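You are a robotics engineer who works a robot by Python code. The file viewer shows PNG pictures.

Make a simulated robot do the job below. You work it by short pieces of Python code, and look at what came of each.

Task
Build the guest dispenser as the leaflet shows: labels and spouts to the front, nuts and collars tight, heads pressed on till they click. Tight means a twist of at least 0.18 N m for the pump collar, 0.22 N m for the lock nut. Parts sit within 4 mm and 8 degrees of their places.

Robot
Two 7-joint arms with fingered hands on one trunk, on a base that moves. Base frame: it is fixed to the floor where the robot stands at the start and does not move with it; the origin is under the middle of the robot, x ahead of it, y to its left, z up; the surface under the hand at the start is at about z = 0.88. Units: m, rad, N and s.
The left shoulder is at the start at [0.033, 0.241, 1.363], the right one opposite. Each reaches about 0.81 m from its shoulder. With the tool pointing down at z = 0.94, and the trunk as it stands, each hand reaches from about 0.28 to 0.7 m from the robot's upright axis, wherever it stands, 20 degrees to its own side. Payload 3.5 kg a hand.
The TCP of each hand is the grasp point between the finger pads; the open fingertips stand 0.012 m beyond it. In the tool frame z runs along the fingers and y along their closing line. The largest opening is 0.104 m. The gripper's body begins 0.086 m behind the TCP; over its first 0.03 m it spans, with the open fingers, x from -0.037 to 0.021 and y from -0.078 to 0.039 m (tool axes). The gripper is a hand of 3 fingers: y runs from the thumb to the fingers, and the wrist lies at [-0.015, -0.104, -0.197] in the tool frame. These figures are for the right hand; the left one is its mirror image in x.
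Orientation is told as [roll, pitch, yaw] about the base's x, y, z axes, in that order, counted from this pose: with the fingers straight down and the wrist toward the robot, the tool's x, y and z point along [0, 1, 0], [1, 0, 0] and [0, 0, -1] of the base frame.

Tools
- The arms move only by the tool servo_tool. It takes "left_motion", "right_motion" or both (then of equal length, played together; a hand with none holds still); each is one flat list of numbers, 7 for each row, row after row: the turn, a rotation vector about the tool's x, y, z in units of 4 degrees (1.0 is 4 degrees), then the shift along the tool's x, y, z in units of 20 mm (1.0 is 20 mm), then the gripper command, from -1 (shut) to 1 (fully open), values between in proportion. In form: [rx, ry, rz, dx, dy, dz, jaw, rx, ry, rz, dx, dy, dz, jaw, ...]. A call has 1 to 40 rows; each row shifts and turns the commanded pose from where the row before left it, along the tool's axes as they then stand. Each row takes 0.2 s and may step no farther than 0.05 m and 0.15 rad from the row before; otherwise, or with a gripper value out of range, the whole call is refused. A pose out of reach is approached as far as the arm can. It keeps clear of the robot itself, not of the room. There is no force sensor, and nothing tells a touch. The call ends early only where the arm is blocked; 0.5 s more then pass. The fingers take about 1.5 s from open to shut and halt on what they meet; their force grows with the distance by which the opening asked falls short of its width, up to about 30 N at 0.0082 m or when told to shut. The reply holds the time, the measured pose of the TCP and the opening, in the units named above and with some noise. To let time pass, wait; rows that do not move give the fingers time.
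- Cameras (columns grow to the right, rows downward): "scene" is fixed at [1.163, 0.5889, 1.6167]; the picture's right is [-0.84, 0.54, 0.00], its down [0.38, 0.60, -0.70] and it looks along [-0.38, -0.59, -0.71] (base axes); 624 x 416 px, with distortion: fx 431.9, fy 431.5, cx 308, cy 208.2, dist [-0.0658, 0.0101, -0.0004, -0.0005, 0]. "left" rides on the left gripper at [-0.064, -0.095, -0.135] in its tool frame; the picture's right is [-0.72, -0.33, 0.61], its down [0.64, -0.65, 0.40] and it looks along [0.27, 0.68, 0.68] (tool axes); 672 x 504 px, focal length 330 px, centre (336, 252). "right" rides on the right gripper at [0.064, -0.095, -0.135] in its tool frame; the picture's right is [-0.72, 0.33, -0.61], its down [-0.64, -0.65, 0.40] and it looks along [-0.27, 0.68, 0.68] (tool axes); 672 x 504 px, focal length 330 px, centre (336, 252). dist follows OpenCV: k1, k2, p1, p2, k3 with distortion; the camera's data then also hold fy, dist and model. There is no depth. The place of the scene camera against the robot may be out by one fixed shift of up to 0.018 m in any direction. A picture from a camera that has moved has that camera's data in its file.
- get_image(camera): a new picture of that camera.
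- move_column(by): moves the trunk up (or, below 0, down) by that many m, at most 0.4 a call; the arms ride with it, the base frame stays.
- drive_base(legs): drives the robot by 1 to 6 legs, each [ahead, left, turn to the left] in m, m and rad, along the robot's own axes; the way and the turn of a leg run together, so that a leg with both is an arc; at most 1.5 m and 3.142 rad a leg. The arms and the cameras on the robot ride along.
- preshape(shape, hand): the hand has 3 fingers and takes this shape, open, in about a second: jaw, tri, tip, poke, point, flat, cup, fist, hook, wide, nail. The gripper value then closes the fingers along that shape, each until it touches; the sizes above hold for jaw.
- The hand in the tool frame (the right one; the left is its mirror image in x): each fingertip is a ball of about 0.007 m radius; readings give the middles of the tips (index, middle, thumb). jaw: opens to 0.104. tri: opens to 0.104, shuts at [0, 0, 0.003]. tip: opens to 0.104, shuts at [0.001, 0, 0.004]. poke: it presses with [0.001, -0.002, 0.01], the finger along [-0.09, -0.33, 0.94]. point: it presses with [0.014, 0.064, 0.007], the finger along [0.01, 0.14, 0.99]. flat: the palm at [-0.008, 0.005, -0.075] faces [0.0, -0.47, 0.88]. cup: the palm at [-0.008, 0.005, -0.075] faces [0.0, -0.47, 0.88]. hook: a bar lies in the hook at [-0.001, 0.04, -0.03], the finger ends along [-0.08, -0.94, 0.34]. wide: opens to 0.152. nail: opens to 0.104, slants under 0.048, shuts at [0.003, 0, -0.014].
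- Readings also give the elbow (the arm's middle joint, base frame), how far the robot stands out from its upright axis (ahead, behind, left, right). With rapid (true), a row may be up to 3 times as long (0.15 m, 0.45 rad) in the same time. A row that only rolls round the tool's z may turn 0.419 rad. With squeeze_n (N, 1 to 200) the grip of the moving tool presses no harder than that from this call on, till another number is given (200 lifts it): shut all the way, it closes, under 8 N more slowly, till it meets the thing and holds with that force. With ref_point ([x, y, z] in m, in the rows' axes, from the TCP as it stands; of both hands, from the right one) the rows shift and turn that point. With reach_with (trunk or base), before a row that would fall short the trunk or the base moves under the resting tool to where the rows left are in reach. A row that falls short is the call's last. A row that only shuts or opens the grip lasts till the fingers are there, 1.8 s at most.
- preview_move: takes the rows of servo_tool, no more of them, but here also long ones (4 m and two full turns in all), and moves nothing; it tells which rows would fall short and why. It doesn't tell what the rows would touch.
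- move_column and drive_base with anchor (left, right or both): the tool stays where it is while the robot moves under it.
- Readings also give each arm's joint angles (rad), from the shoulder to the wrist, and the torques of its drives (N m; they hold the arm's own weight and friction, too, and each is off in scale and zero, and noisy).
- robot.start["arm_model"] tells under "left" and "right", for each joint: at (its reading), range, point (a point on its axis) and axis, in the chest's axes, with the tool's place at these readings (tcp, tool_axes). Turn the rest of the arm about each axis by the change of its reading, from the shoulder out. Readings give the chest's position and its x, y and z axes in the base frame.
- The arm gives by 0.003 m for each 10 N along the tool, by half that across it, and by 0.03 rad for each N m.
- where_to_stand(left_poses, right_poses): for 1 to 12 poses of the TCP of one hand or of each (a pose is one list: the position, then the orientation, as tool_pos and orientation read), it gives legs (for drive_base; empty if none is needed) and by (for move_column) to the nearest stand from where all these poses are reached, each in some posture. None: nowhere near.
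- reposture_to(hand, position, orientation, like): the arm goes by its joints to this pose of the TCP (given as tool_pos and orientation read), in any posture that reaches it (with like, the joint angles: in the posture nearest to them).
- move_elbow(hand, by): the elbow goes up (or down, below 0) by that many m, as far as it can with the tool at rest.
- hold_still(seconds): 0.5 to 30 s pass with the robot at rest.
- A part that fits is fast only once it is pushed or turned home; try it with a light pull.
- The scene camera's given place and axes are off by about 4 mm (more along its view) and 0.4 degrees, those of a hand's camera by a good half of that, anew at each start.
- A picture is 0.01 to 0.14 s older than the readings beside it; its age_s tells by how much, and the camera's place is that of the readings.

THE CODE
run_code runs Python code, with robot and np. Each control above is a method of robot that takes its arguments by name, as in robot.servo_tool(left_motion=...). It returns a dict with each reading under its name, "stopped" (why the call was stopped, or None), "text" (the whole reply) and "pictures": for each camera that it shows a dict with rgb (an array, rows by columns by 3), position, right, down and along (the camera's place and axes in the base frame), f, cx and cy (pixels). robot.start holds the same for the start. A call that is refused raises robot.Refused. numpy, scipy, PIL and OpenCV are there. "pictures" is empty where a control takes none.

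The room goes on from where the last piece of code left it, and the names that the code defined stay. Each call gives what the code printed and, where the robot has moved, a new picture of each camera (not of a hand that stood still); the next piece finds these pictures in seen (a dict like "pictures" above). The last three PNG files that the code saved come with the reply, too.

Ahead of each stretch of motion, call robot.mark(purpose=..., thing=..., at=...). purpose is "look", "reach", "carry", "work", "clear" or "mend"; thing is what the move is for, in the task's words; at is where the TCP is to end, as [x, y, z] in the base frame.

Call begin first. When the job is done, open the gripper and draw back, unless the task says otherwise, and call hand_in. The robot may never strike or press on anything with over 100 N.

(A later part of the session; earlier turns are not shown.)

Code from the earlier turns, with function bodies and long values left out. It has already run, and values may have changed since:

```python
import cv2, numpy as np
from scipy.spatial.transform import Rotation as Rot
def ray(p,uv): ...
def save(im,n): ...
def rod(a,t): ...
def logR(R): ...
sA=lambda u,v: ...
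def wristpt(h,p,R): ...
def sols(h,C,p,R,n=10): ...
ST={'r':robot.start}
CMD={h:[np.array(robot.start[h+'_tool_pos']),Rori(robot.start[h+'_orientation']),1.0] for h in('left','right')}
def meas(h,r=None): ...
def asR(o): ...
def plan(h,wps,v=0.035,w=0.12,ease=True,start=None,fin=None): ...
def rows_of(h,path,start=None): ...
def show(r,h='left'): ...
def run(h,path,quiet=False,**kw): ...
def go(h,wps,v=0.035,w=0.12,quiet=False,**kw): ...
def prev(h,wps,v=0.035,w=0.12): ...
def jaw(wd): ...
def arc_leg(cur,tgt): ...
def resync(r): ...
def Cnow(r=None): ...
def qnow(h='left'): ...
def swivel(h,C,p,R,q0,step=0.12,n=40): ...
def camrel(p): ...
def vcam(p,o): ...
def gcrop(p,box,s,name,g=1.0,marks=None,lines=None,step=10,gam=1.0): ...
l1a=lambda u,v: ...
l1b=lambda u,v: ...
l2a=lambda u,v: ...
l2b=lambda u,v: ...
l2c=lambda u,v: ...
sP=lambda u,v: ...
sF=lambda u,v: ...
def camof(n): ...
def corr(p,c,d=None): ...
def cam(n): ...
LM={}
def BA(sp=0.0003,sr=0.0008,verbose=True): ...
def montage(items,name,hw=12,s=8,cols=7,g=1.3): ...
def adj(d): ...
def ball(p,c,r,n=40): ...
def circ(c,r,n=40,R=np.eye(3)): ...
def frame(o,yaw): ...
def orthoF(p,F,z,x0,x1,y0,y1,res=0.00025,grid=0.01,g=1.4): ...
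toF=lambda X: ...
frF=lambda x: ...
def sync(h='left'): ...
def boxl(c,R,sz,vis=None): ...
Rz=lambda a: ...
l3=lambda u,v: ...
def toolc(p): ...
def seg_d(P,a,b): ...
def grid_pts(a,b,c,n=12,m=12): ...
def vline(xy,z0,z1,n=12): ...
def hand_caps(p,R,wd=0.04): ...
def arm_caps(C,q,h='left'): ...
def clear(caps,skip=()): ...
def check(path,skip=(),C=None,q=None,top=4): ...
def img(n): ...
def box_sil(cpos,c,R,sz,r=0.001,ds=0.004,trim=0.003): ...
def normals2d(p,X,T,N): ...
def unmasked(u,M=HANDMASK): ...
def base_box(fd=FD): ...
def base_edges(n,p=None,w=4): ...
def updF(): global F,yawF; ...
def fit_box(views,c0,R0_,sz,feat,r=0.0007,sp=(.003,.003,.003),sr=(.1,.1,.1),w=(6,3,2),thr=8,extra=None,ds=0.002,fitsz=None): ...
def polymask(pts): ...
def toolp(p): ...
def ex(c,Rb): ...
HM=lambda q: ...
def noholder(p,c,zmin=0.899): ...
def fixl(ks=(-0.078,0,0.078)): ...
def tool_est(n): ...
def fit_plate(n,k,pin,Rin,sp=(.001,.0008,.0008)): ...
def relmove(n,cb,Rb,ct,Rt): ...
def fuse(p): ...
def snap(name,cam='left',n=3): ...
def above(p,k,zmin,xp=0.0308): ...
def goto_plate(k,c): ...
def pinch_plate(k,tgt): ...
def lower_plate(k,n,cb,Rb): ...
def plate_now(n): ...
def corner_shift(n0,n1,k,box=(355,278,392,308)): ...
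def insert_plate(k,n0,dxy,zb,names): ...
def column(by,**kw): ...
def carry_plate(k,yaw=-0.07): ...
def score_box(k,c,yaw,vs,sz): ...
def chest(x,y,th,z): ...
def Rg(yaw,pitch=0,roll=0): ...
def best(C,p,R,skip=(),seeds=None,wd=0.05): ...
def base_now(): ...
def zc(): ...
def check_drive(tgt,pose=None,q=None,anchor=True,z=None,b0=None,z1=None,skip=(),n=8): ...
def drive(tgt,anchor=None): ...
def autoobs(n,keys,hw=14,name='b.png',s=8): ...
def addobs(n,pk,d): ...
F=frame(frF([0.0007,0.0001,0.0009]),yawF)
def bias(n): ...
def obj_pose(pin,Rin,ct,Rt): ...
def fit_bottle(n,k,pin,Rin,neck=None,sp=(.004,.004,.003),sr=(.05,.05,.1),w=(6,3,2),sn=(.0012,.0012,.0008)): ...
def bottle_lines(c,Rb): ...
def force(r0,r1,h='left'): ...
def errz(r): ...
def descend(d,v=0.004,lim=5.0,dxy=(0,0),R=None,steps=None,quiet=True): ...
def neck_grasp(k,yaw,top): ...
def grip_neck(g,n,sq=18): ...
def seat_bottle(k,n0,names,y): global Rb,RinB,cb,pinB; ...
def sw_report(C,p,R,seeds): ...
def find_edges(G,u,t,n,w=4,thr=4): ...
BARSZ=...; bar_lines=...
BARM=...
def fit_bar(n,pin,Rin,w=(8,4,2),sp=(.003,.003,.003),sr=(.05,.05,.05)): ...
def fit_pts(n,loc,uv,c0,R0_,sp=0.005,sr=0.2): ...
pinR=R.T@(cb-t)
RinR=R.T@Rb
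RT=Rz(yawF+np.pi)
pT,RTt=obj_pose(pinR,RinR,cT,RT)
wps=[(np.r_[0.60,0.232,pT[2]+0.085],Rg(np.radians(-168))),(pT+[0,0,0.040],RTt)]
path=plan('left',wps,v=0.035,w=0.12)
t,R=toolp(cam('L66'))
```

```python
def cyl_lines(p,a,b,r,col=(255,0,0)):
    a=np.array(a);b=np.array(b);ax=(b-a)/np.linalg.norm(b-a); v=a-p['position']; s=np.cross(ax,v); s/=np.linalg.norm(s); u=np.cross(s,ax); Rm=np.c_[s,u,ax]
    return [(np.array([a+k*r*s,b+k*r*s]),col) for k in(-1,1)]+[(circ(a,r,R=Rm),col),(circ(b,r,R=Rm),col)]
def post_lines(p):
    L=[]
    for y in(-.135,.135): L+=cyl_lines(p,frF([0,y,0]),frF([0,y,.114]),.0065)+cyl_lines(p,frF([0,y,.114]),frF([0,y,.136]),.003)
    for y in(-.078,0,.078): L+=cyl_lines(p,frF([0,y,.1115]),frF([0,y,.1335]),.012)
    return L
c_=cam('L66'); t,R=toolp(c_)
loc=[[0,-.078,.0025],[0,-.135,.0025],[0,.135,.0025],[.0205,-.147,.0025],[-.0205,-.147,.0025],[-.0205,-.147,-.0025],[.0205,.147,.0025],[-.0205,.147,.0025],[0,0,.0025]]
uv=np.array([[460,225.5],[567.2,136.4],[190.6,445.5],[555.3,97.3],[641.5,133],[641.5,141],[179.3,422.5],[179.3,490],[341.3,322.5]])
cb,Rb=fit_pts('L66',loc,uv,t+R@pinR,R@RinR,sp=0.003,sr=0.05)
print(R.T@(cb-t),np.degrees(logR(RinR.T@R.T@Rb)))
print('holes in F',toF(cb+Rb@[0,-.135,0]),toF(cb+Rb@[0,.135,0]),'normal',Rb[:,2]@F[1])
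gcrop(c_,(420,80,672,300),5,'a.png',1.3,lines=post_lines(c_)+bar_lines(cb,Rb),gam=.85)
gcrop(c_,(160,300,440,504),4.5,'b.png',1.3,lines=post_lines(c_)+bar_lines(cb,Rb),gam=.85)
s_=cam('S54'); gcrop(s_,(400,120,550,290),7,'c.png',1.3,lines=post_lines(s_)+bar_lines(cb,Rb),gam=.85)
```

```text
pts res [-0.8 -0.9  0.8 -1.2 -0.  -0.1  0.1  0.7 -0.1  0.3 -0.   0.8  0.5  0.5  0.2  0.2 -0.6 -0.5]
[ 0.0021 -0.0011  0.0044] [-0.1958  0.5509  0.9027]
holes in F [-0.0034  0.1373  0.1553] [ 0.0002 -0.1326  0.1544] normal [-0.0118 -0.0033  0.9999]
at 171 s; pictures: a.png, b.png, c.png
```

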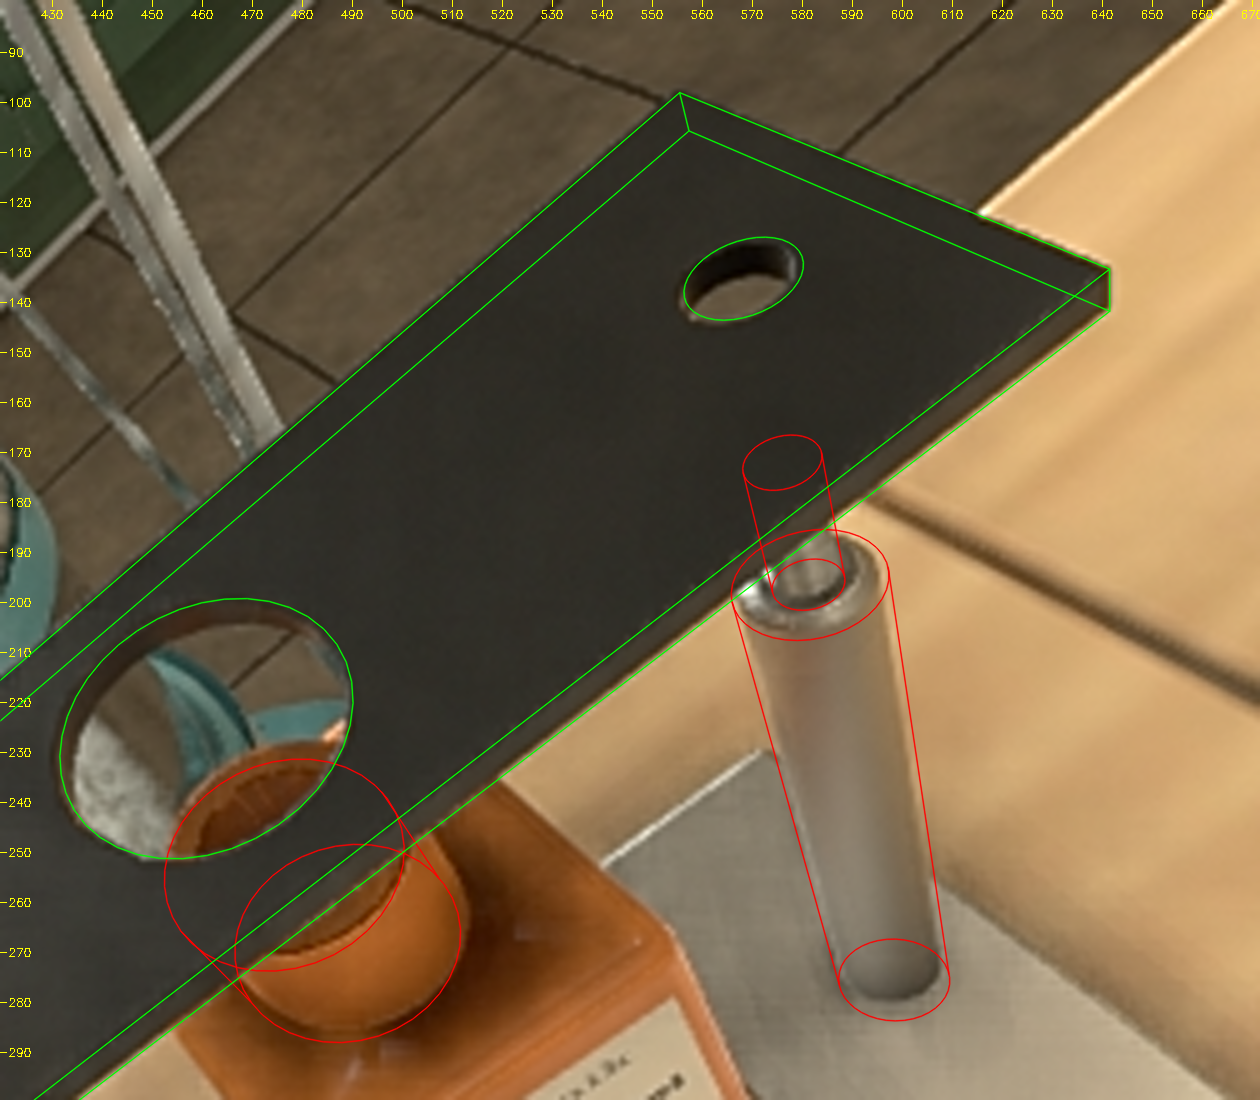

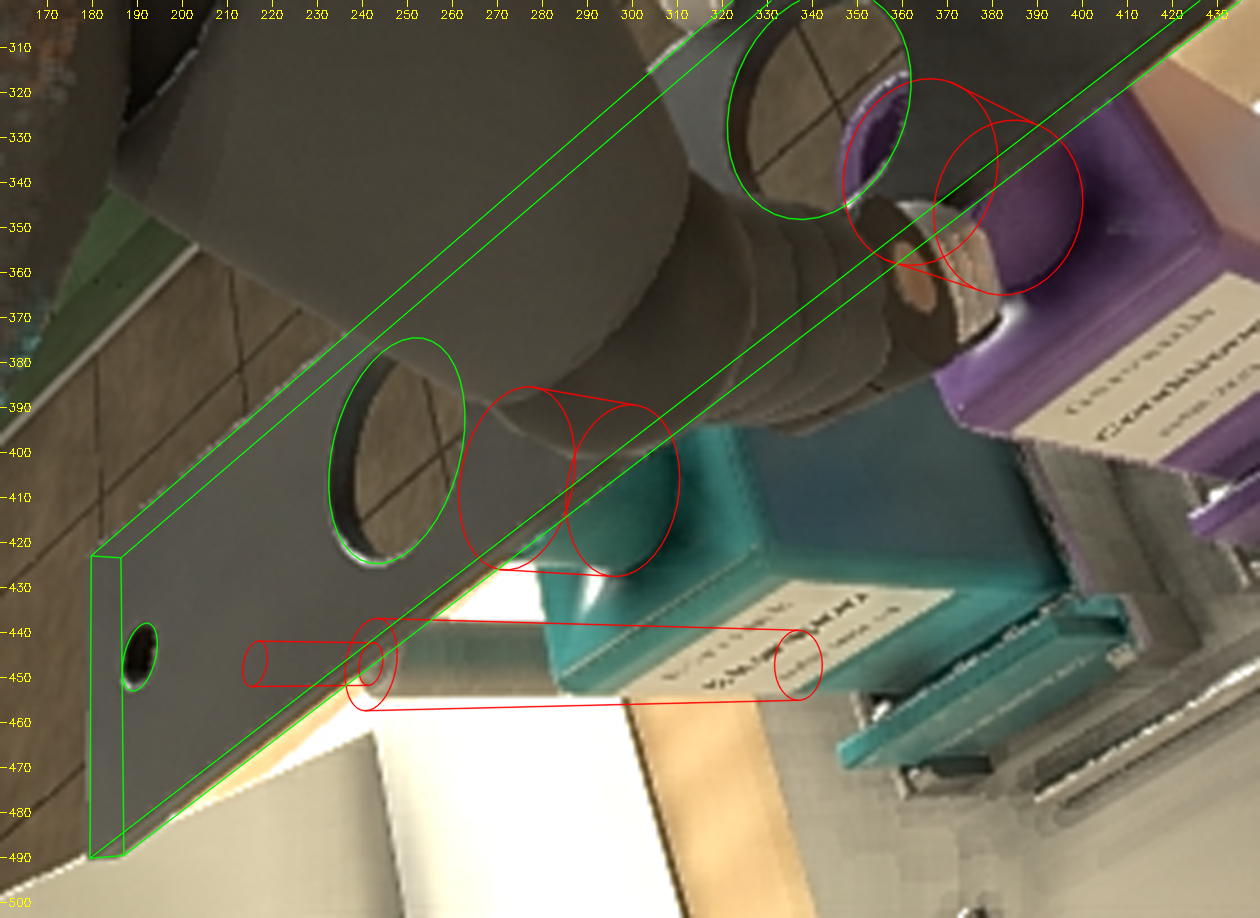

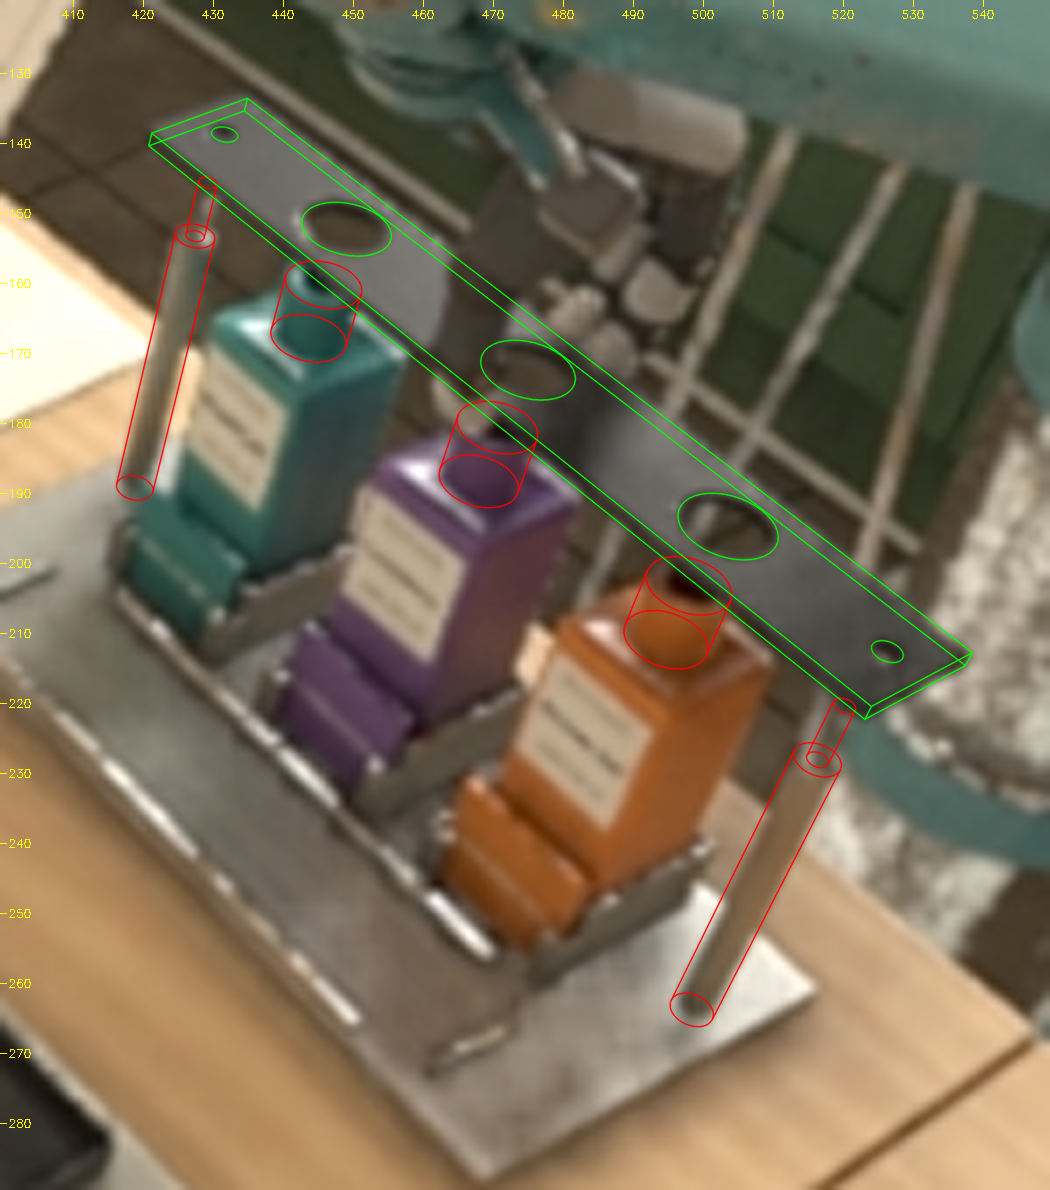

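```python
def onplane(p,uv,c,n):
    v=ray(p,uv); return p['position']+v*((c-p['position'])@n)/(v@n)
top=cb+Rb@[0,0,.0025]
hL=onplane(c_,[567.2,136.4],top,Rb[:,2]); hR=onplane(c_,[190.6,445.5],top,Rb[:,2]); print(toF(hL),toF(hR))
cb_=(hL+hR)/2-Rb@[0,0,.0025]; d=(hR-hL); d/=np.linalg.norm(d); Rb_=np.c_[np.cross(d,Rb[:,2]),d,Rb[:,2]]; Rb_=Rot.from_matrix(Rb_).as_matrix()
ct=frF([-0.0004,0.0005,0.139+0.0025])
p1,R1=relmove('L66',cb_,Rb_,ct,RT)
print(p1-CMD['left'][0],np.degrees(logR(R1@CMD['left'][1].T)))
go('left',[(p1,R1)],v=0.006,w=0.02)
snap('L67'); c_=cam('L67'); t2,R2=toolp(c_)
pinR=R.T@(cb-t); RinR=R.T@Rb
cb,Rb=t2+R2@pinR,R2@RinR
print('holes in F',toF(t2+R2@R.T@(hL-t)),toF(t2+R2@R.T@(hR-t)))
gcrop(c_,(420,80,672,300),5,'a.png',1.5,lines=post_lines(c_)+bar_lines(cb,Rb),gam=.85)
gcrop(c_,(160,300,440,504),4.5,'b.png',1.3,lines=post_lines(c_)+bar_lines(cb,Rb),gam=.85)
```

```text
[-0.0033  0.1368  0.1578] [ 0.0002 -0.1326  0.1569]
[ 0.001  -0.0017 -0.0134] [-0.1376  0.6886 -0.7355]
t 172.2 stop: None | left [0.5095 0.2186 1.0346] [ 0.    -0.011  3.066] w 0.0336 | err mm [ 0.5  1.2 -1. ] mrad [ 7. -5.  2.]
   q [-0.813, 0.318, 0.565, 2.079, 1.218, -1.703, -1.958] tau [-3.7, 3.58, 2.92, 3.78, 0.64, -0.24, 0.12] el [0.5163, 0.4516, 1.2871] chest [0.1678, 0.2755, 1.4995]
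holes in F [0.0017 0.1346 0.1453] [ 0.0032 -0.1348  0.1434]
at 172 s; pictures: scene, left, a.png, b.png
```

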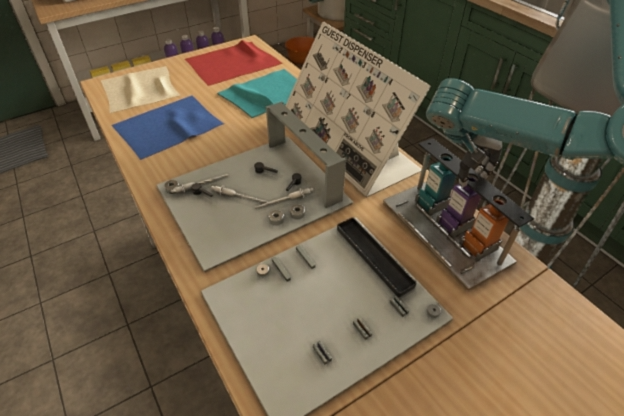

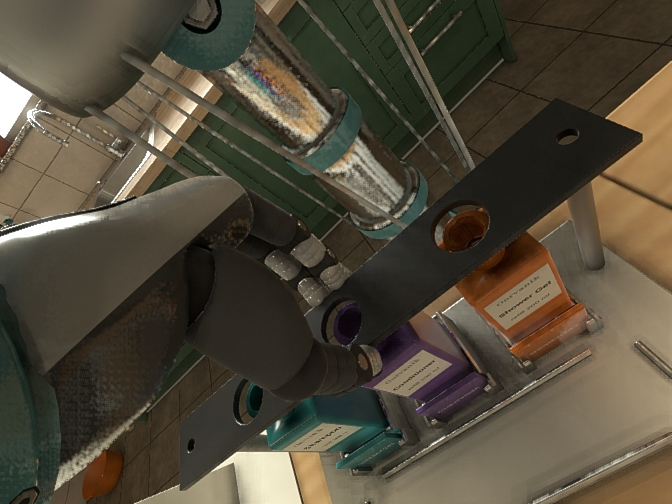

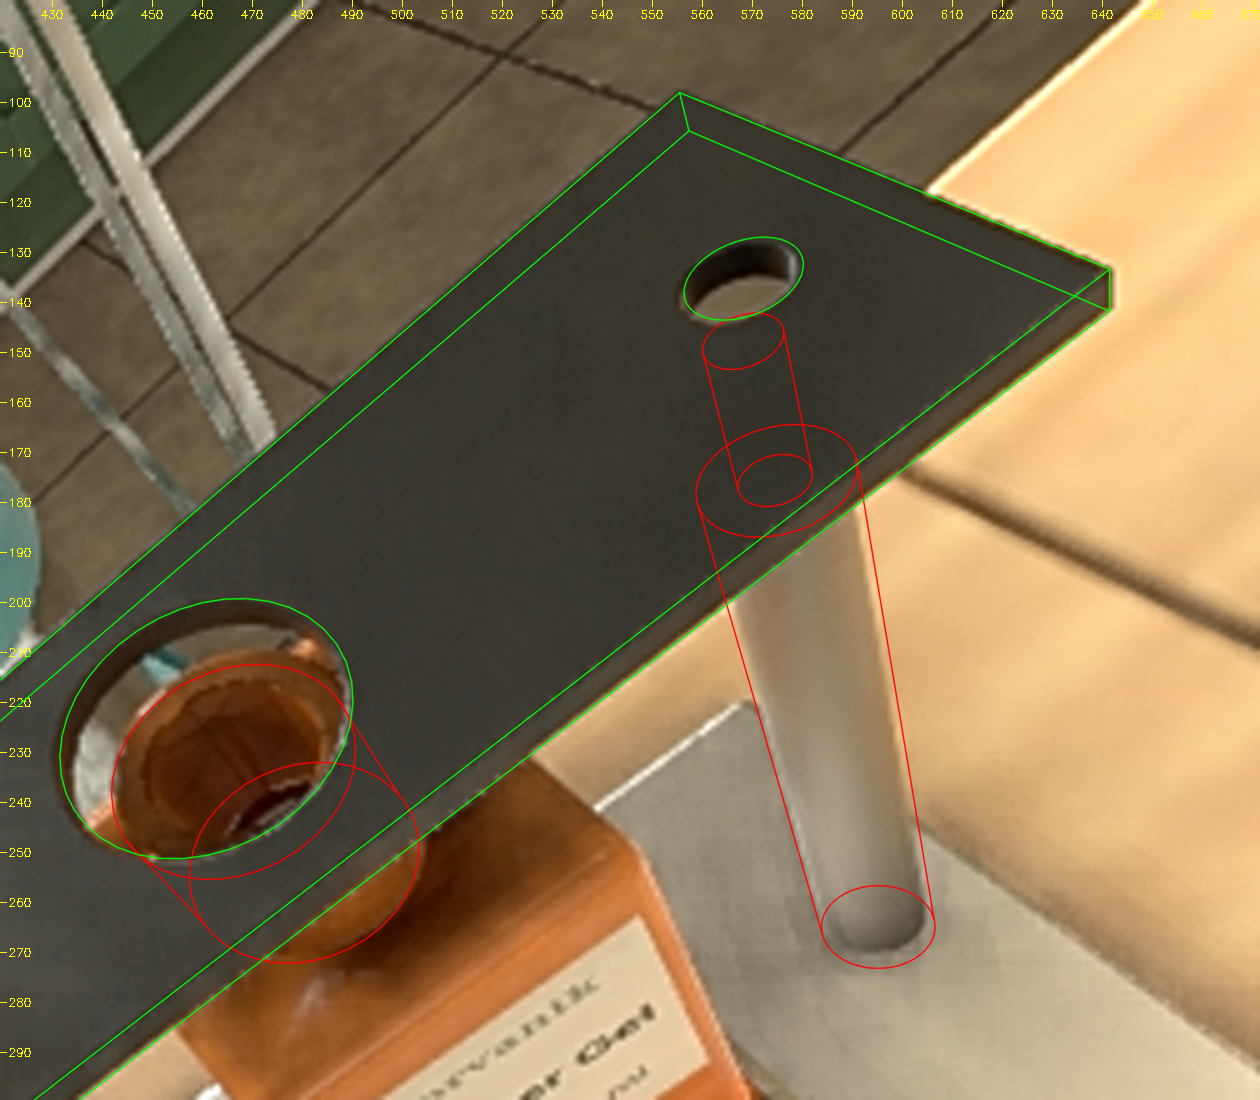

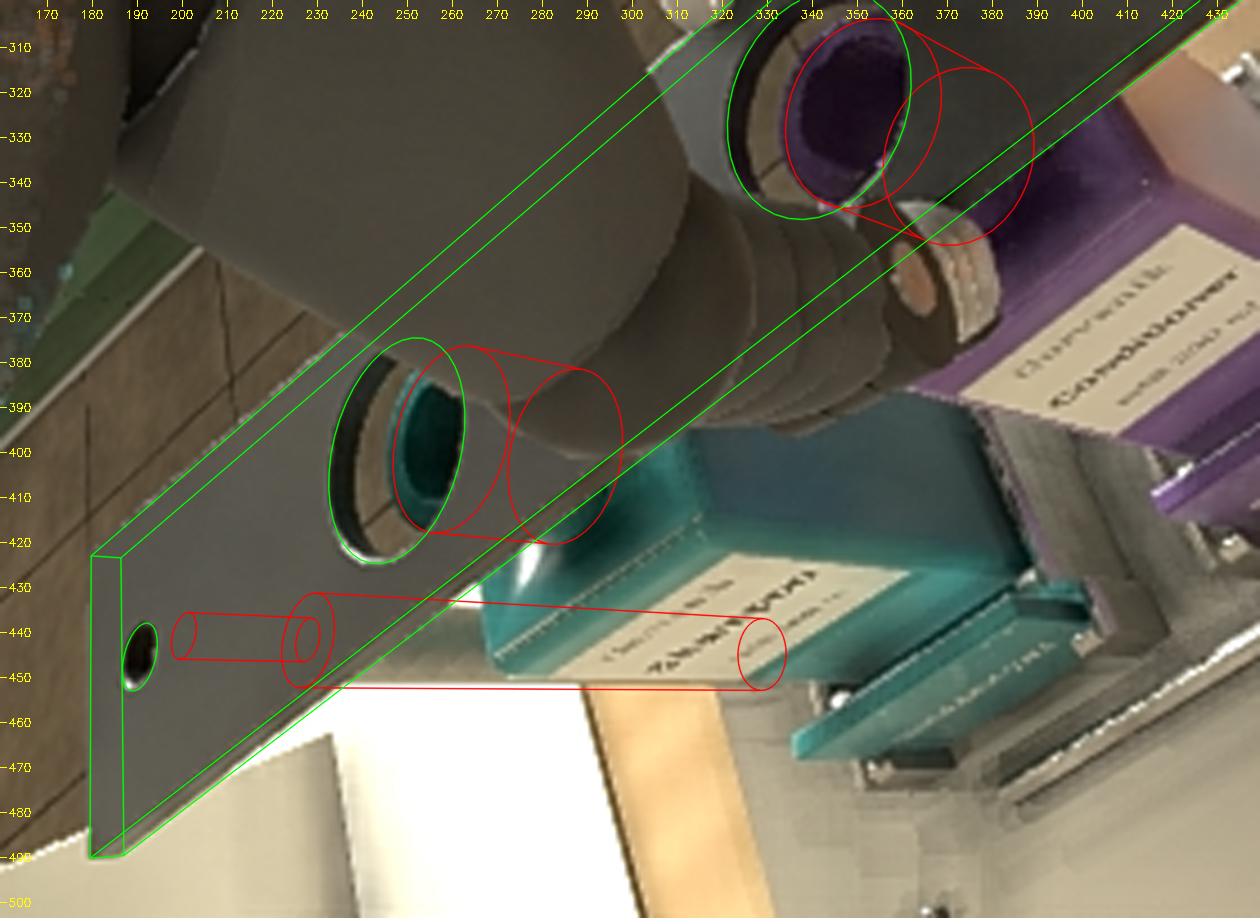

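```python
hLt=R.T@(hL-t); hRt=R.T@(hR-t)
def holes(n):
    t2,R2=toolp(cam(n)); a,b=toF(t2+R2@hLt),toF(t2+R2@hRt); print('holes in F',a,b); return a,b
def barcorr(n,zt,k=1.0,tilt=0.7):
    a,b=holes(n); m=(a+b)/2; yawe=np.arctan2(a[0]-b[0],a[1]-b[1]); rol=np.arctan2(a[2]-b[2],a[1]-b[1])
    D=F[1]@Rz(k*yawe)@rod([1,0,0],-tilt*rol)@F[1].T
    return CMD['left'][0]+F[1]@np.r_[k*(np.array([-0.0002,0.0002])-m[:2]),zt-m[2]],D@CMD['left'][1]
p1,R1=barcorr('L67',0.143); print(p1-CMD['left'][0],np.degrees(logR(R1@CMD['left'][1].T)))
go('left',[(p1,R1)],v=0.002,w=0.02)
snap('L68'); holes('L68'); c_=cam('L68'); t2,R2=toolp(c_);cb,Rb=t2+R2@pinR,R2@RinR
gcrop(c_,(420,80,672,300),5,'a.png',1.5,lines=post_lines(c_)+bar_lines(cb,Rb),gam=.85)
gcrop(c_,(160,300,440,504),4.5,'b.png',1.3,lines=post_lines(c_)+bar_lines(cb,Rb),gam=.85)
```

```text
holes in F [0.0017 0.1346 0.1453] [ 0.0032 -0.1348  0.1434]
[-0.0026  0.0005 -0.0013] [-0.2924  0.0222 -0.3359]
t 172.7 stop: None | left [0.5076 0.2196 1.0343] [ 0.007 -0.013  3.057] w 0.0338 | err mm [1.2 1.7 0.1] mrad [ 5. -2. -1.]
   q [-0.815, 0.316, 0.56, 2.08, 1.22, -1.7, -1.969] tau [-4.05, 2.94, 2.79, 3.3, 0.62, -0.18, 0.05] el [0.5128, 0.4513, 1.2914] chest [0.1678, 0.2755, 1.4995]
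holes in F [0.0004 0.1349 0.144 ] [-0.0007 -0.1345  0.1436]
at 173 s; pictures: scene, a.png, b.png
```

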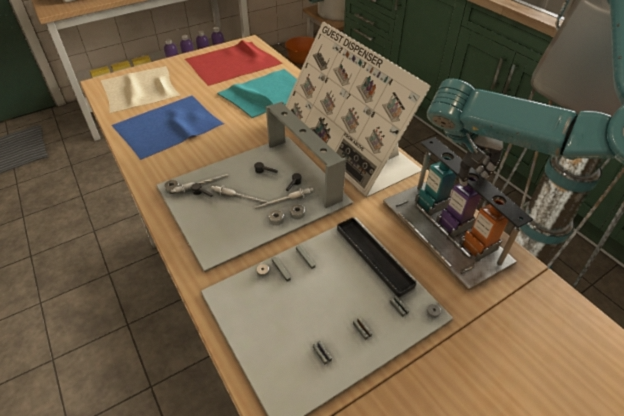

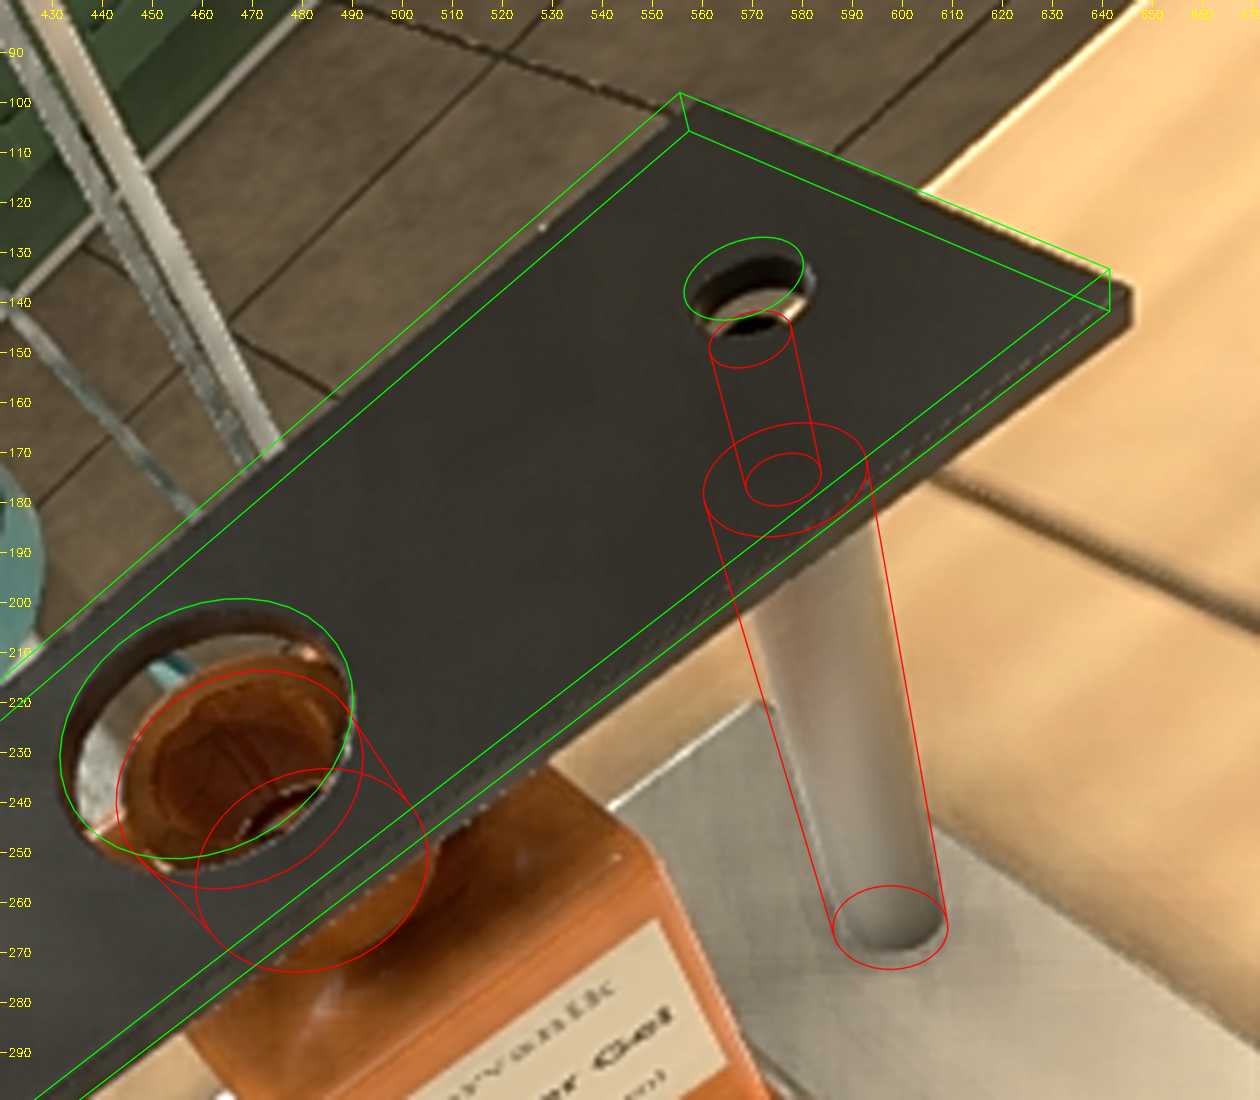

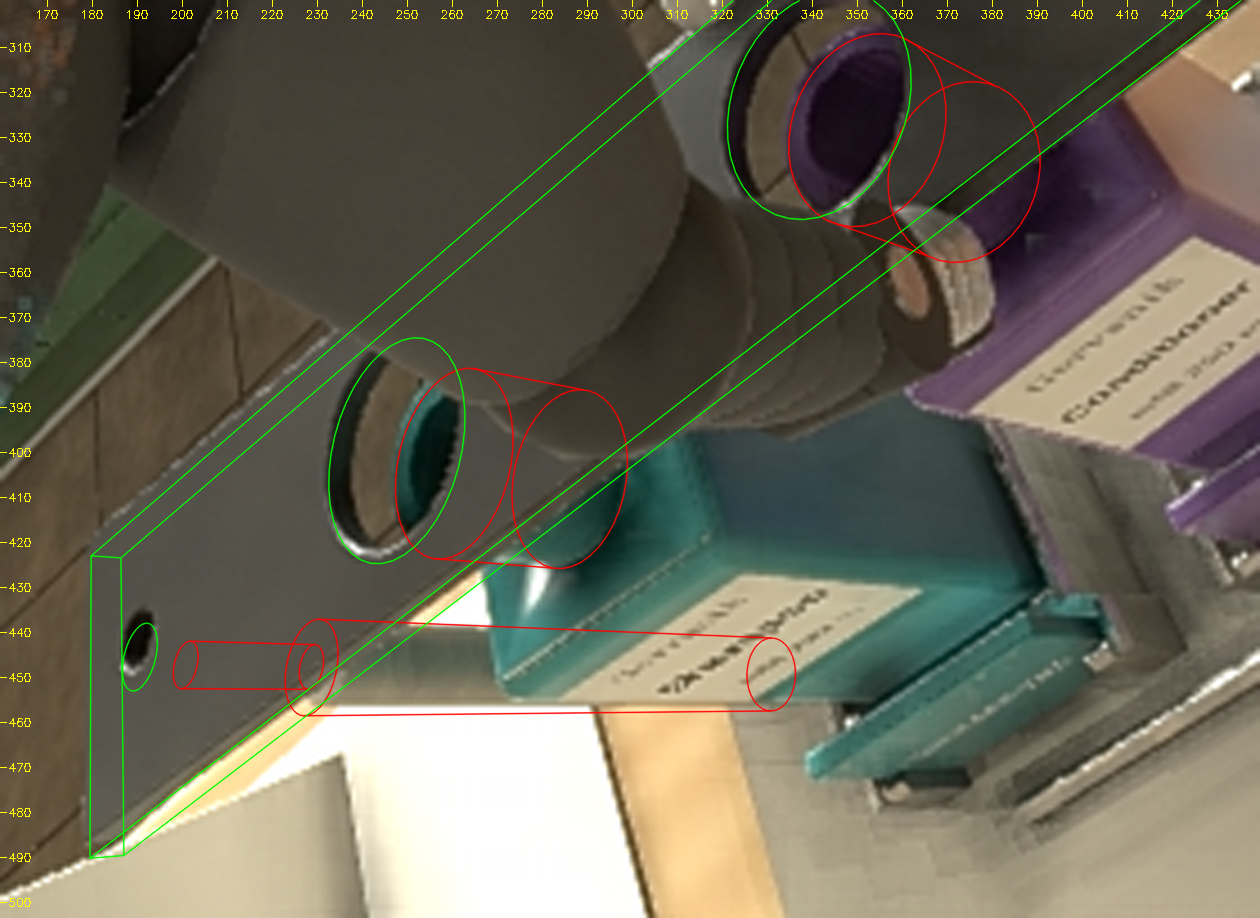

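```python
def refit(n,uvL,uvR,corners=None):
    global hLt,hRt,pinR,RinR
    c_=cam(n); t,R=toolp(c_)
    cb,Rb=fit_pts(n,[[0,-.135,.0025],[0,.135,.0025]],np.array([uvL,uvR]),t+R@pinR,R@RinR,sp=0.001,sr=0.01)
    cb,Rb,qs=fit_box([(n,c_,BARM)],cb,Rb,BARSZ,'dark',r=0.0005,sp=(.0005,.0003,.0003),sr=(.003,.005,.005),w=(2,),ds=0.003,thr=10) if False else (cb,Rb,0)
    top=cb+Rb@[0,0,.0025]; hLt=R.T@(onplane(c_,uvL,top,Rb[:,2])-t); hRt=R.T@(onplane(c_,uvR,top,Rb[:,2])-t); pinR,RinR=R.T@(cb-t),R.T@Rb; holes(n); return cb,Rb
loc=[[0,-.078,.0025],[0,-.135,.0025],[0,.135,.0025],[.0205,-.147,.0025],[-.0205,-.147,.0025],[-.0205,-.147,-.0025],[.0205,.147,.0025],[-.0205,.147,.0025],[0,0,.0025]]
uv=np.array([[461.3,227.7],[570.5,139.8],[190.3,442.3],[558.3,100],[646.2,137],[646.2,144.5],[179,419.5],[178.3,486.3],[341,322.3]])
c_=cam('L68'); t,R=toolp(c_)
cb,Rb=fit_pts('L68',loc,uv,t+R@pinR,R@RinR,sp=0.003,sr=0.05)
top=cb+Rb@[0,0,.0025]; hLt=R.T@(onplane(c_,uv[1],top,Rb[:,2])-t); hRt=R.T@(onplane(c_,uv[2],top,Rb[:,2])-t); pinR,RinR=R.T@(cb-t),R.T@Rb; holes('L68'); print(pinR,Rb[:,2]@F[1])
gcrop(c_,(540,110,600,170),16,'a.png',1.5,lines=post_lines(c_)+[circ(t+R@hLt-Rb[:,2]*k,.0042,R=Rb) for k in(0,.005)],gam=.7,step=5)
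gcrop(c_,(540,110,600,170),16,'b.png',1.5,gam=.7,step=5)
```

```text
pts res [-0.9 -1.   0.9 -1.6 -0.3  0.1  1.2  0.5 -0.6  0.2 -0.6  1.2  0.8  0.4  0.1  0.3 -0.5  0. ]
holes in F [0.0025 0.1344 0.1435] [-0.0027 -0.1345  0.1438]
[ 0.0023 -0.0011  0.0046] [-0.0084  0.0012  1.    ]
at 173 s; pictures: a.png, b.png
```

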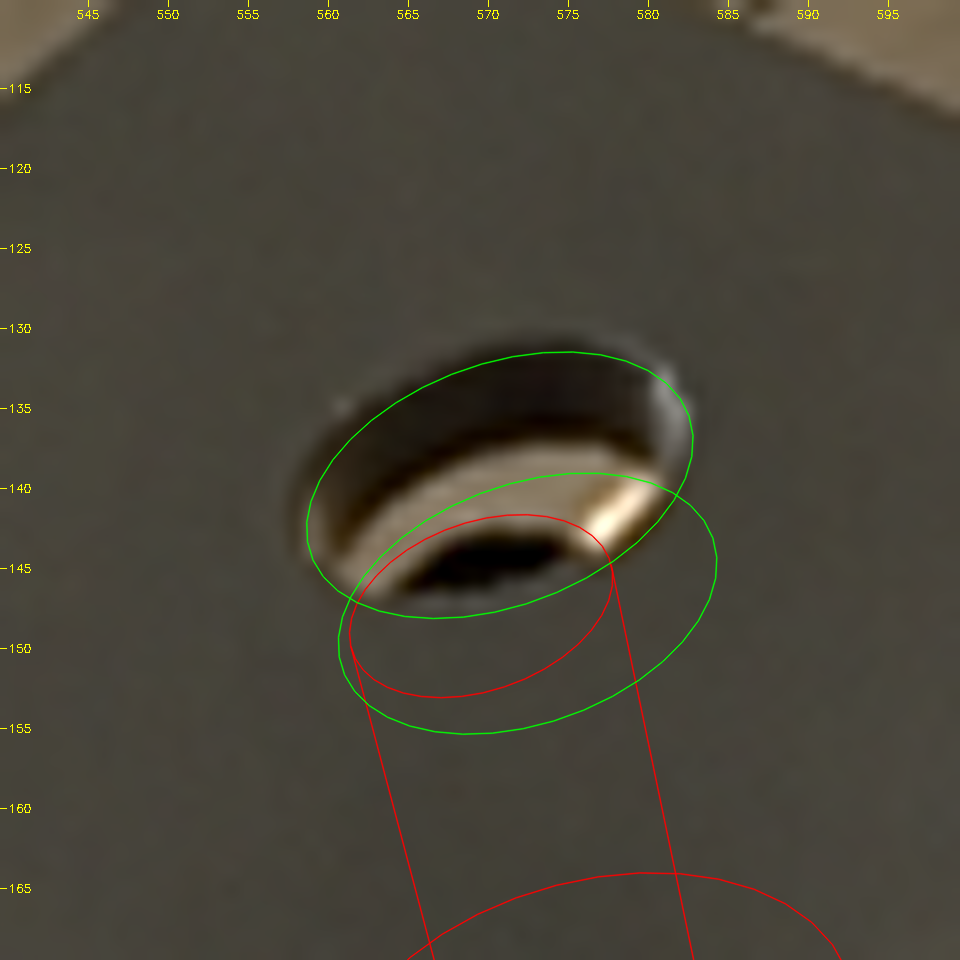

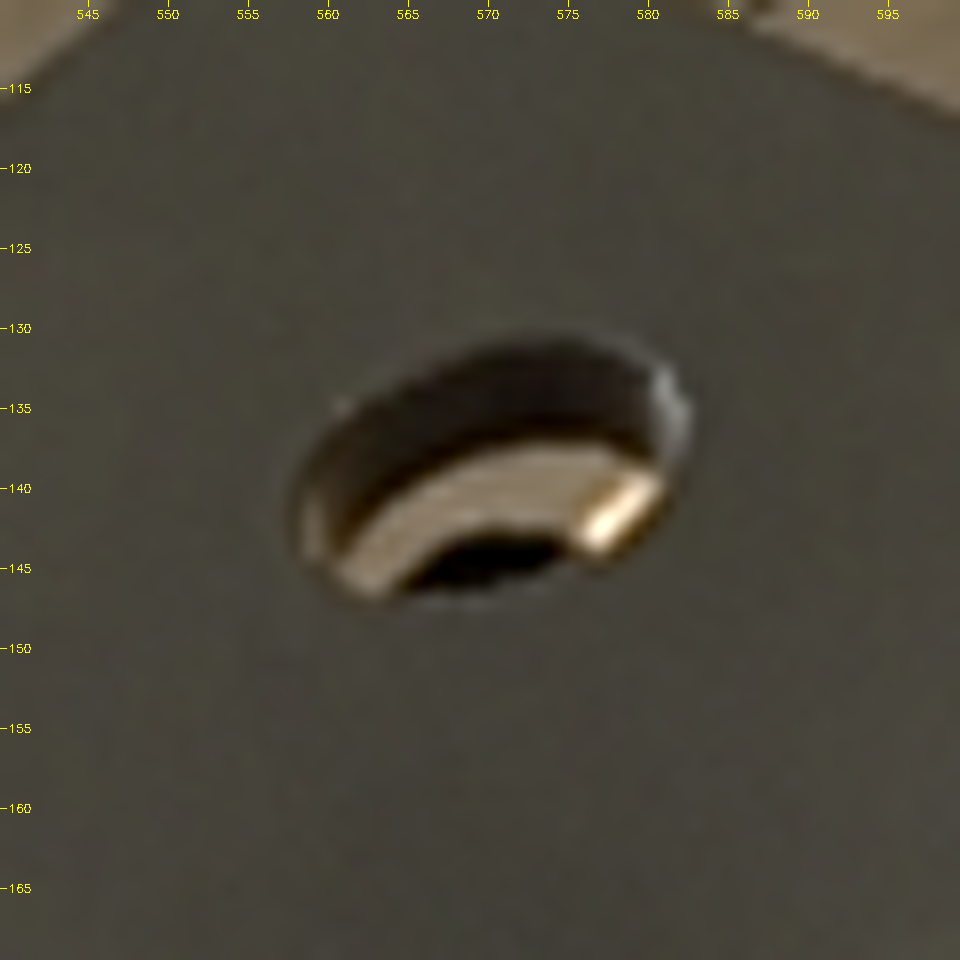

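```python
p1,R1=barcorr('L68',0.143,k=0.8); print(p1-CMD['left'][0],np.degrees(logR(R1@CMD['left'][1].T)))
go('left',[(p1,R1)],v=0.002,w=0.01)
def barview(n):
    snap(n); holes(n); c_=cam(n); t2,R2=toolp(c_);cb,Rb=t2+R2@pinR,R2@RinR
    a=gcrop(c_,(530,100,620,190),7,None,1.5,lines=post_lines(c_)+[circ(t2+R2@hLt,.0044,R=Rb)],gam=.7,step=5)
    b=gcrop(c_,(170,400,260,490),7,None,1.5,lines=post_lines(c_)+[circ(t2+R2@hRt,.0044,R=Rb)],gam=.7,step=5)
    save(np.hstack([b,a]),'a.png'); print(ST['r']['left_fingertips'])
barview('L69')
```

```text
holes in F [0.0025 0.1344 0.1435] [-0.0027 -0.1345  0.1438]
[-0.0001  0.0002 -0.0007] [ 0.0409 -0.0027  0.8898]
t 173.4 stop: None | left [0.5059 0.2198 1.0342] [ 0.007 -0.016  3.072] w 0.0338 | err mm [-0.4  1.7  0.7] mrad [ 5.  1. -2.]
   q [-0.819, 0.309, 0.562, 2.08, 1.218, -1.695, -1.965] tau [-3.53, 2.86, 3.02, 3.33, 0.69, -0.19, 0.12] el [0.5105, 0.4545, 1.2892] chest [0.1678, 0.2755, 1.4995]
holes in F [-0.0005  0.1356  0.1427] [-0.0018 -0.1334  0.143 ]
[[-0.0063, 0.0234, 0.0037], [0.0114, 0.0254, 0.0033], [0.0005, -0.0271, 0.0026]]
at 173 s; pictures: scene, a.png
```

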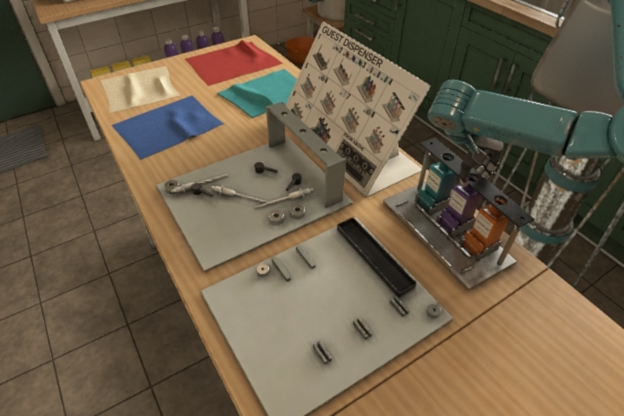

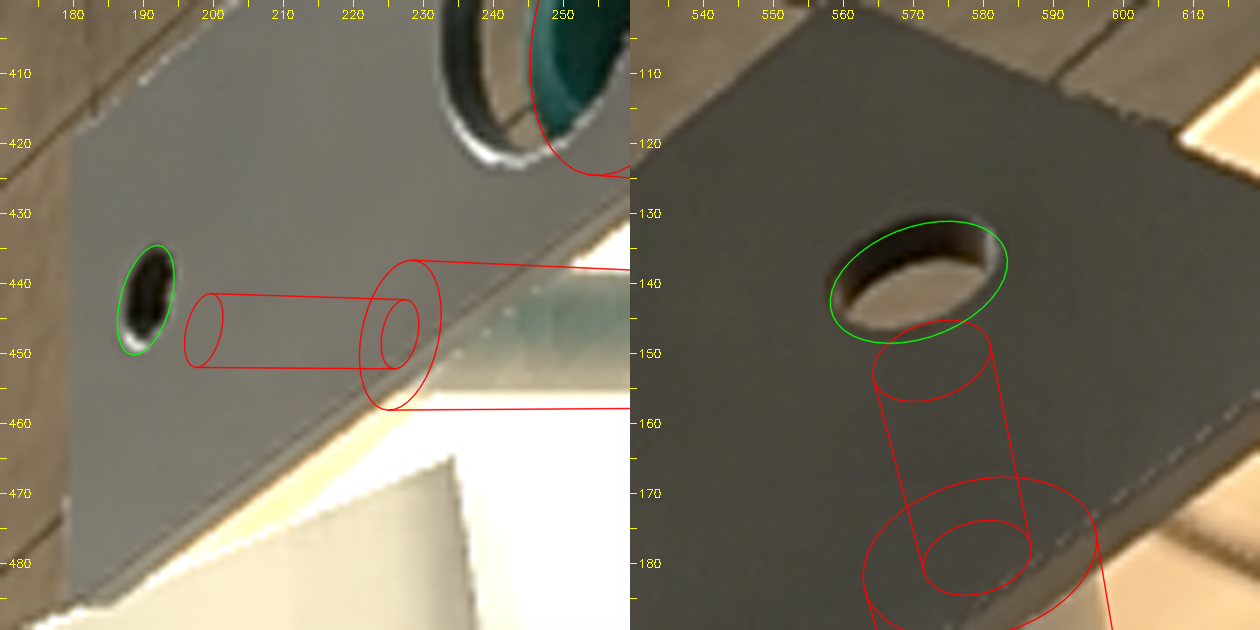

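```python
descend(0.009,v=0.002,dxy=(0.0003,-0.0003))
barview('L70')
c_=cam('L70'); gcrop(c_,(160,80,672,504),2.6,'b.png',1.5,gam=.8,step=20)
```

```text
down 9.0 mm: force [0.1 0.4 1.2] give mm [ 0.1 -1.3 -0.3] w 0.0338
holes in F [0.0003 0.1341 0.1344] [-0.0013 -0.1349  0.1347]
[[-0.0063, 0.0234, 0.0037], [0.0114, 0.0254, 0.0033], [0.0005, -0.0271, 0.0026]]
at 175 s; pictures: scene, left, a.png, b.png
```

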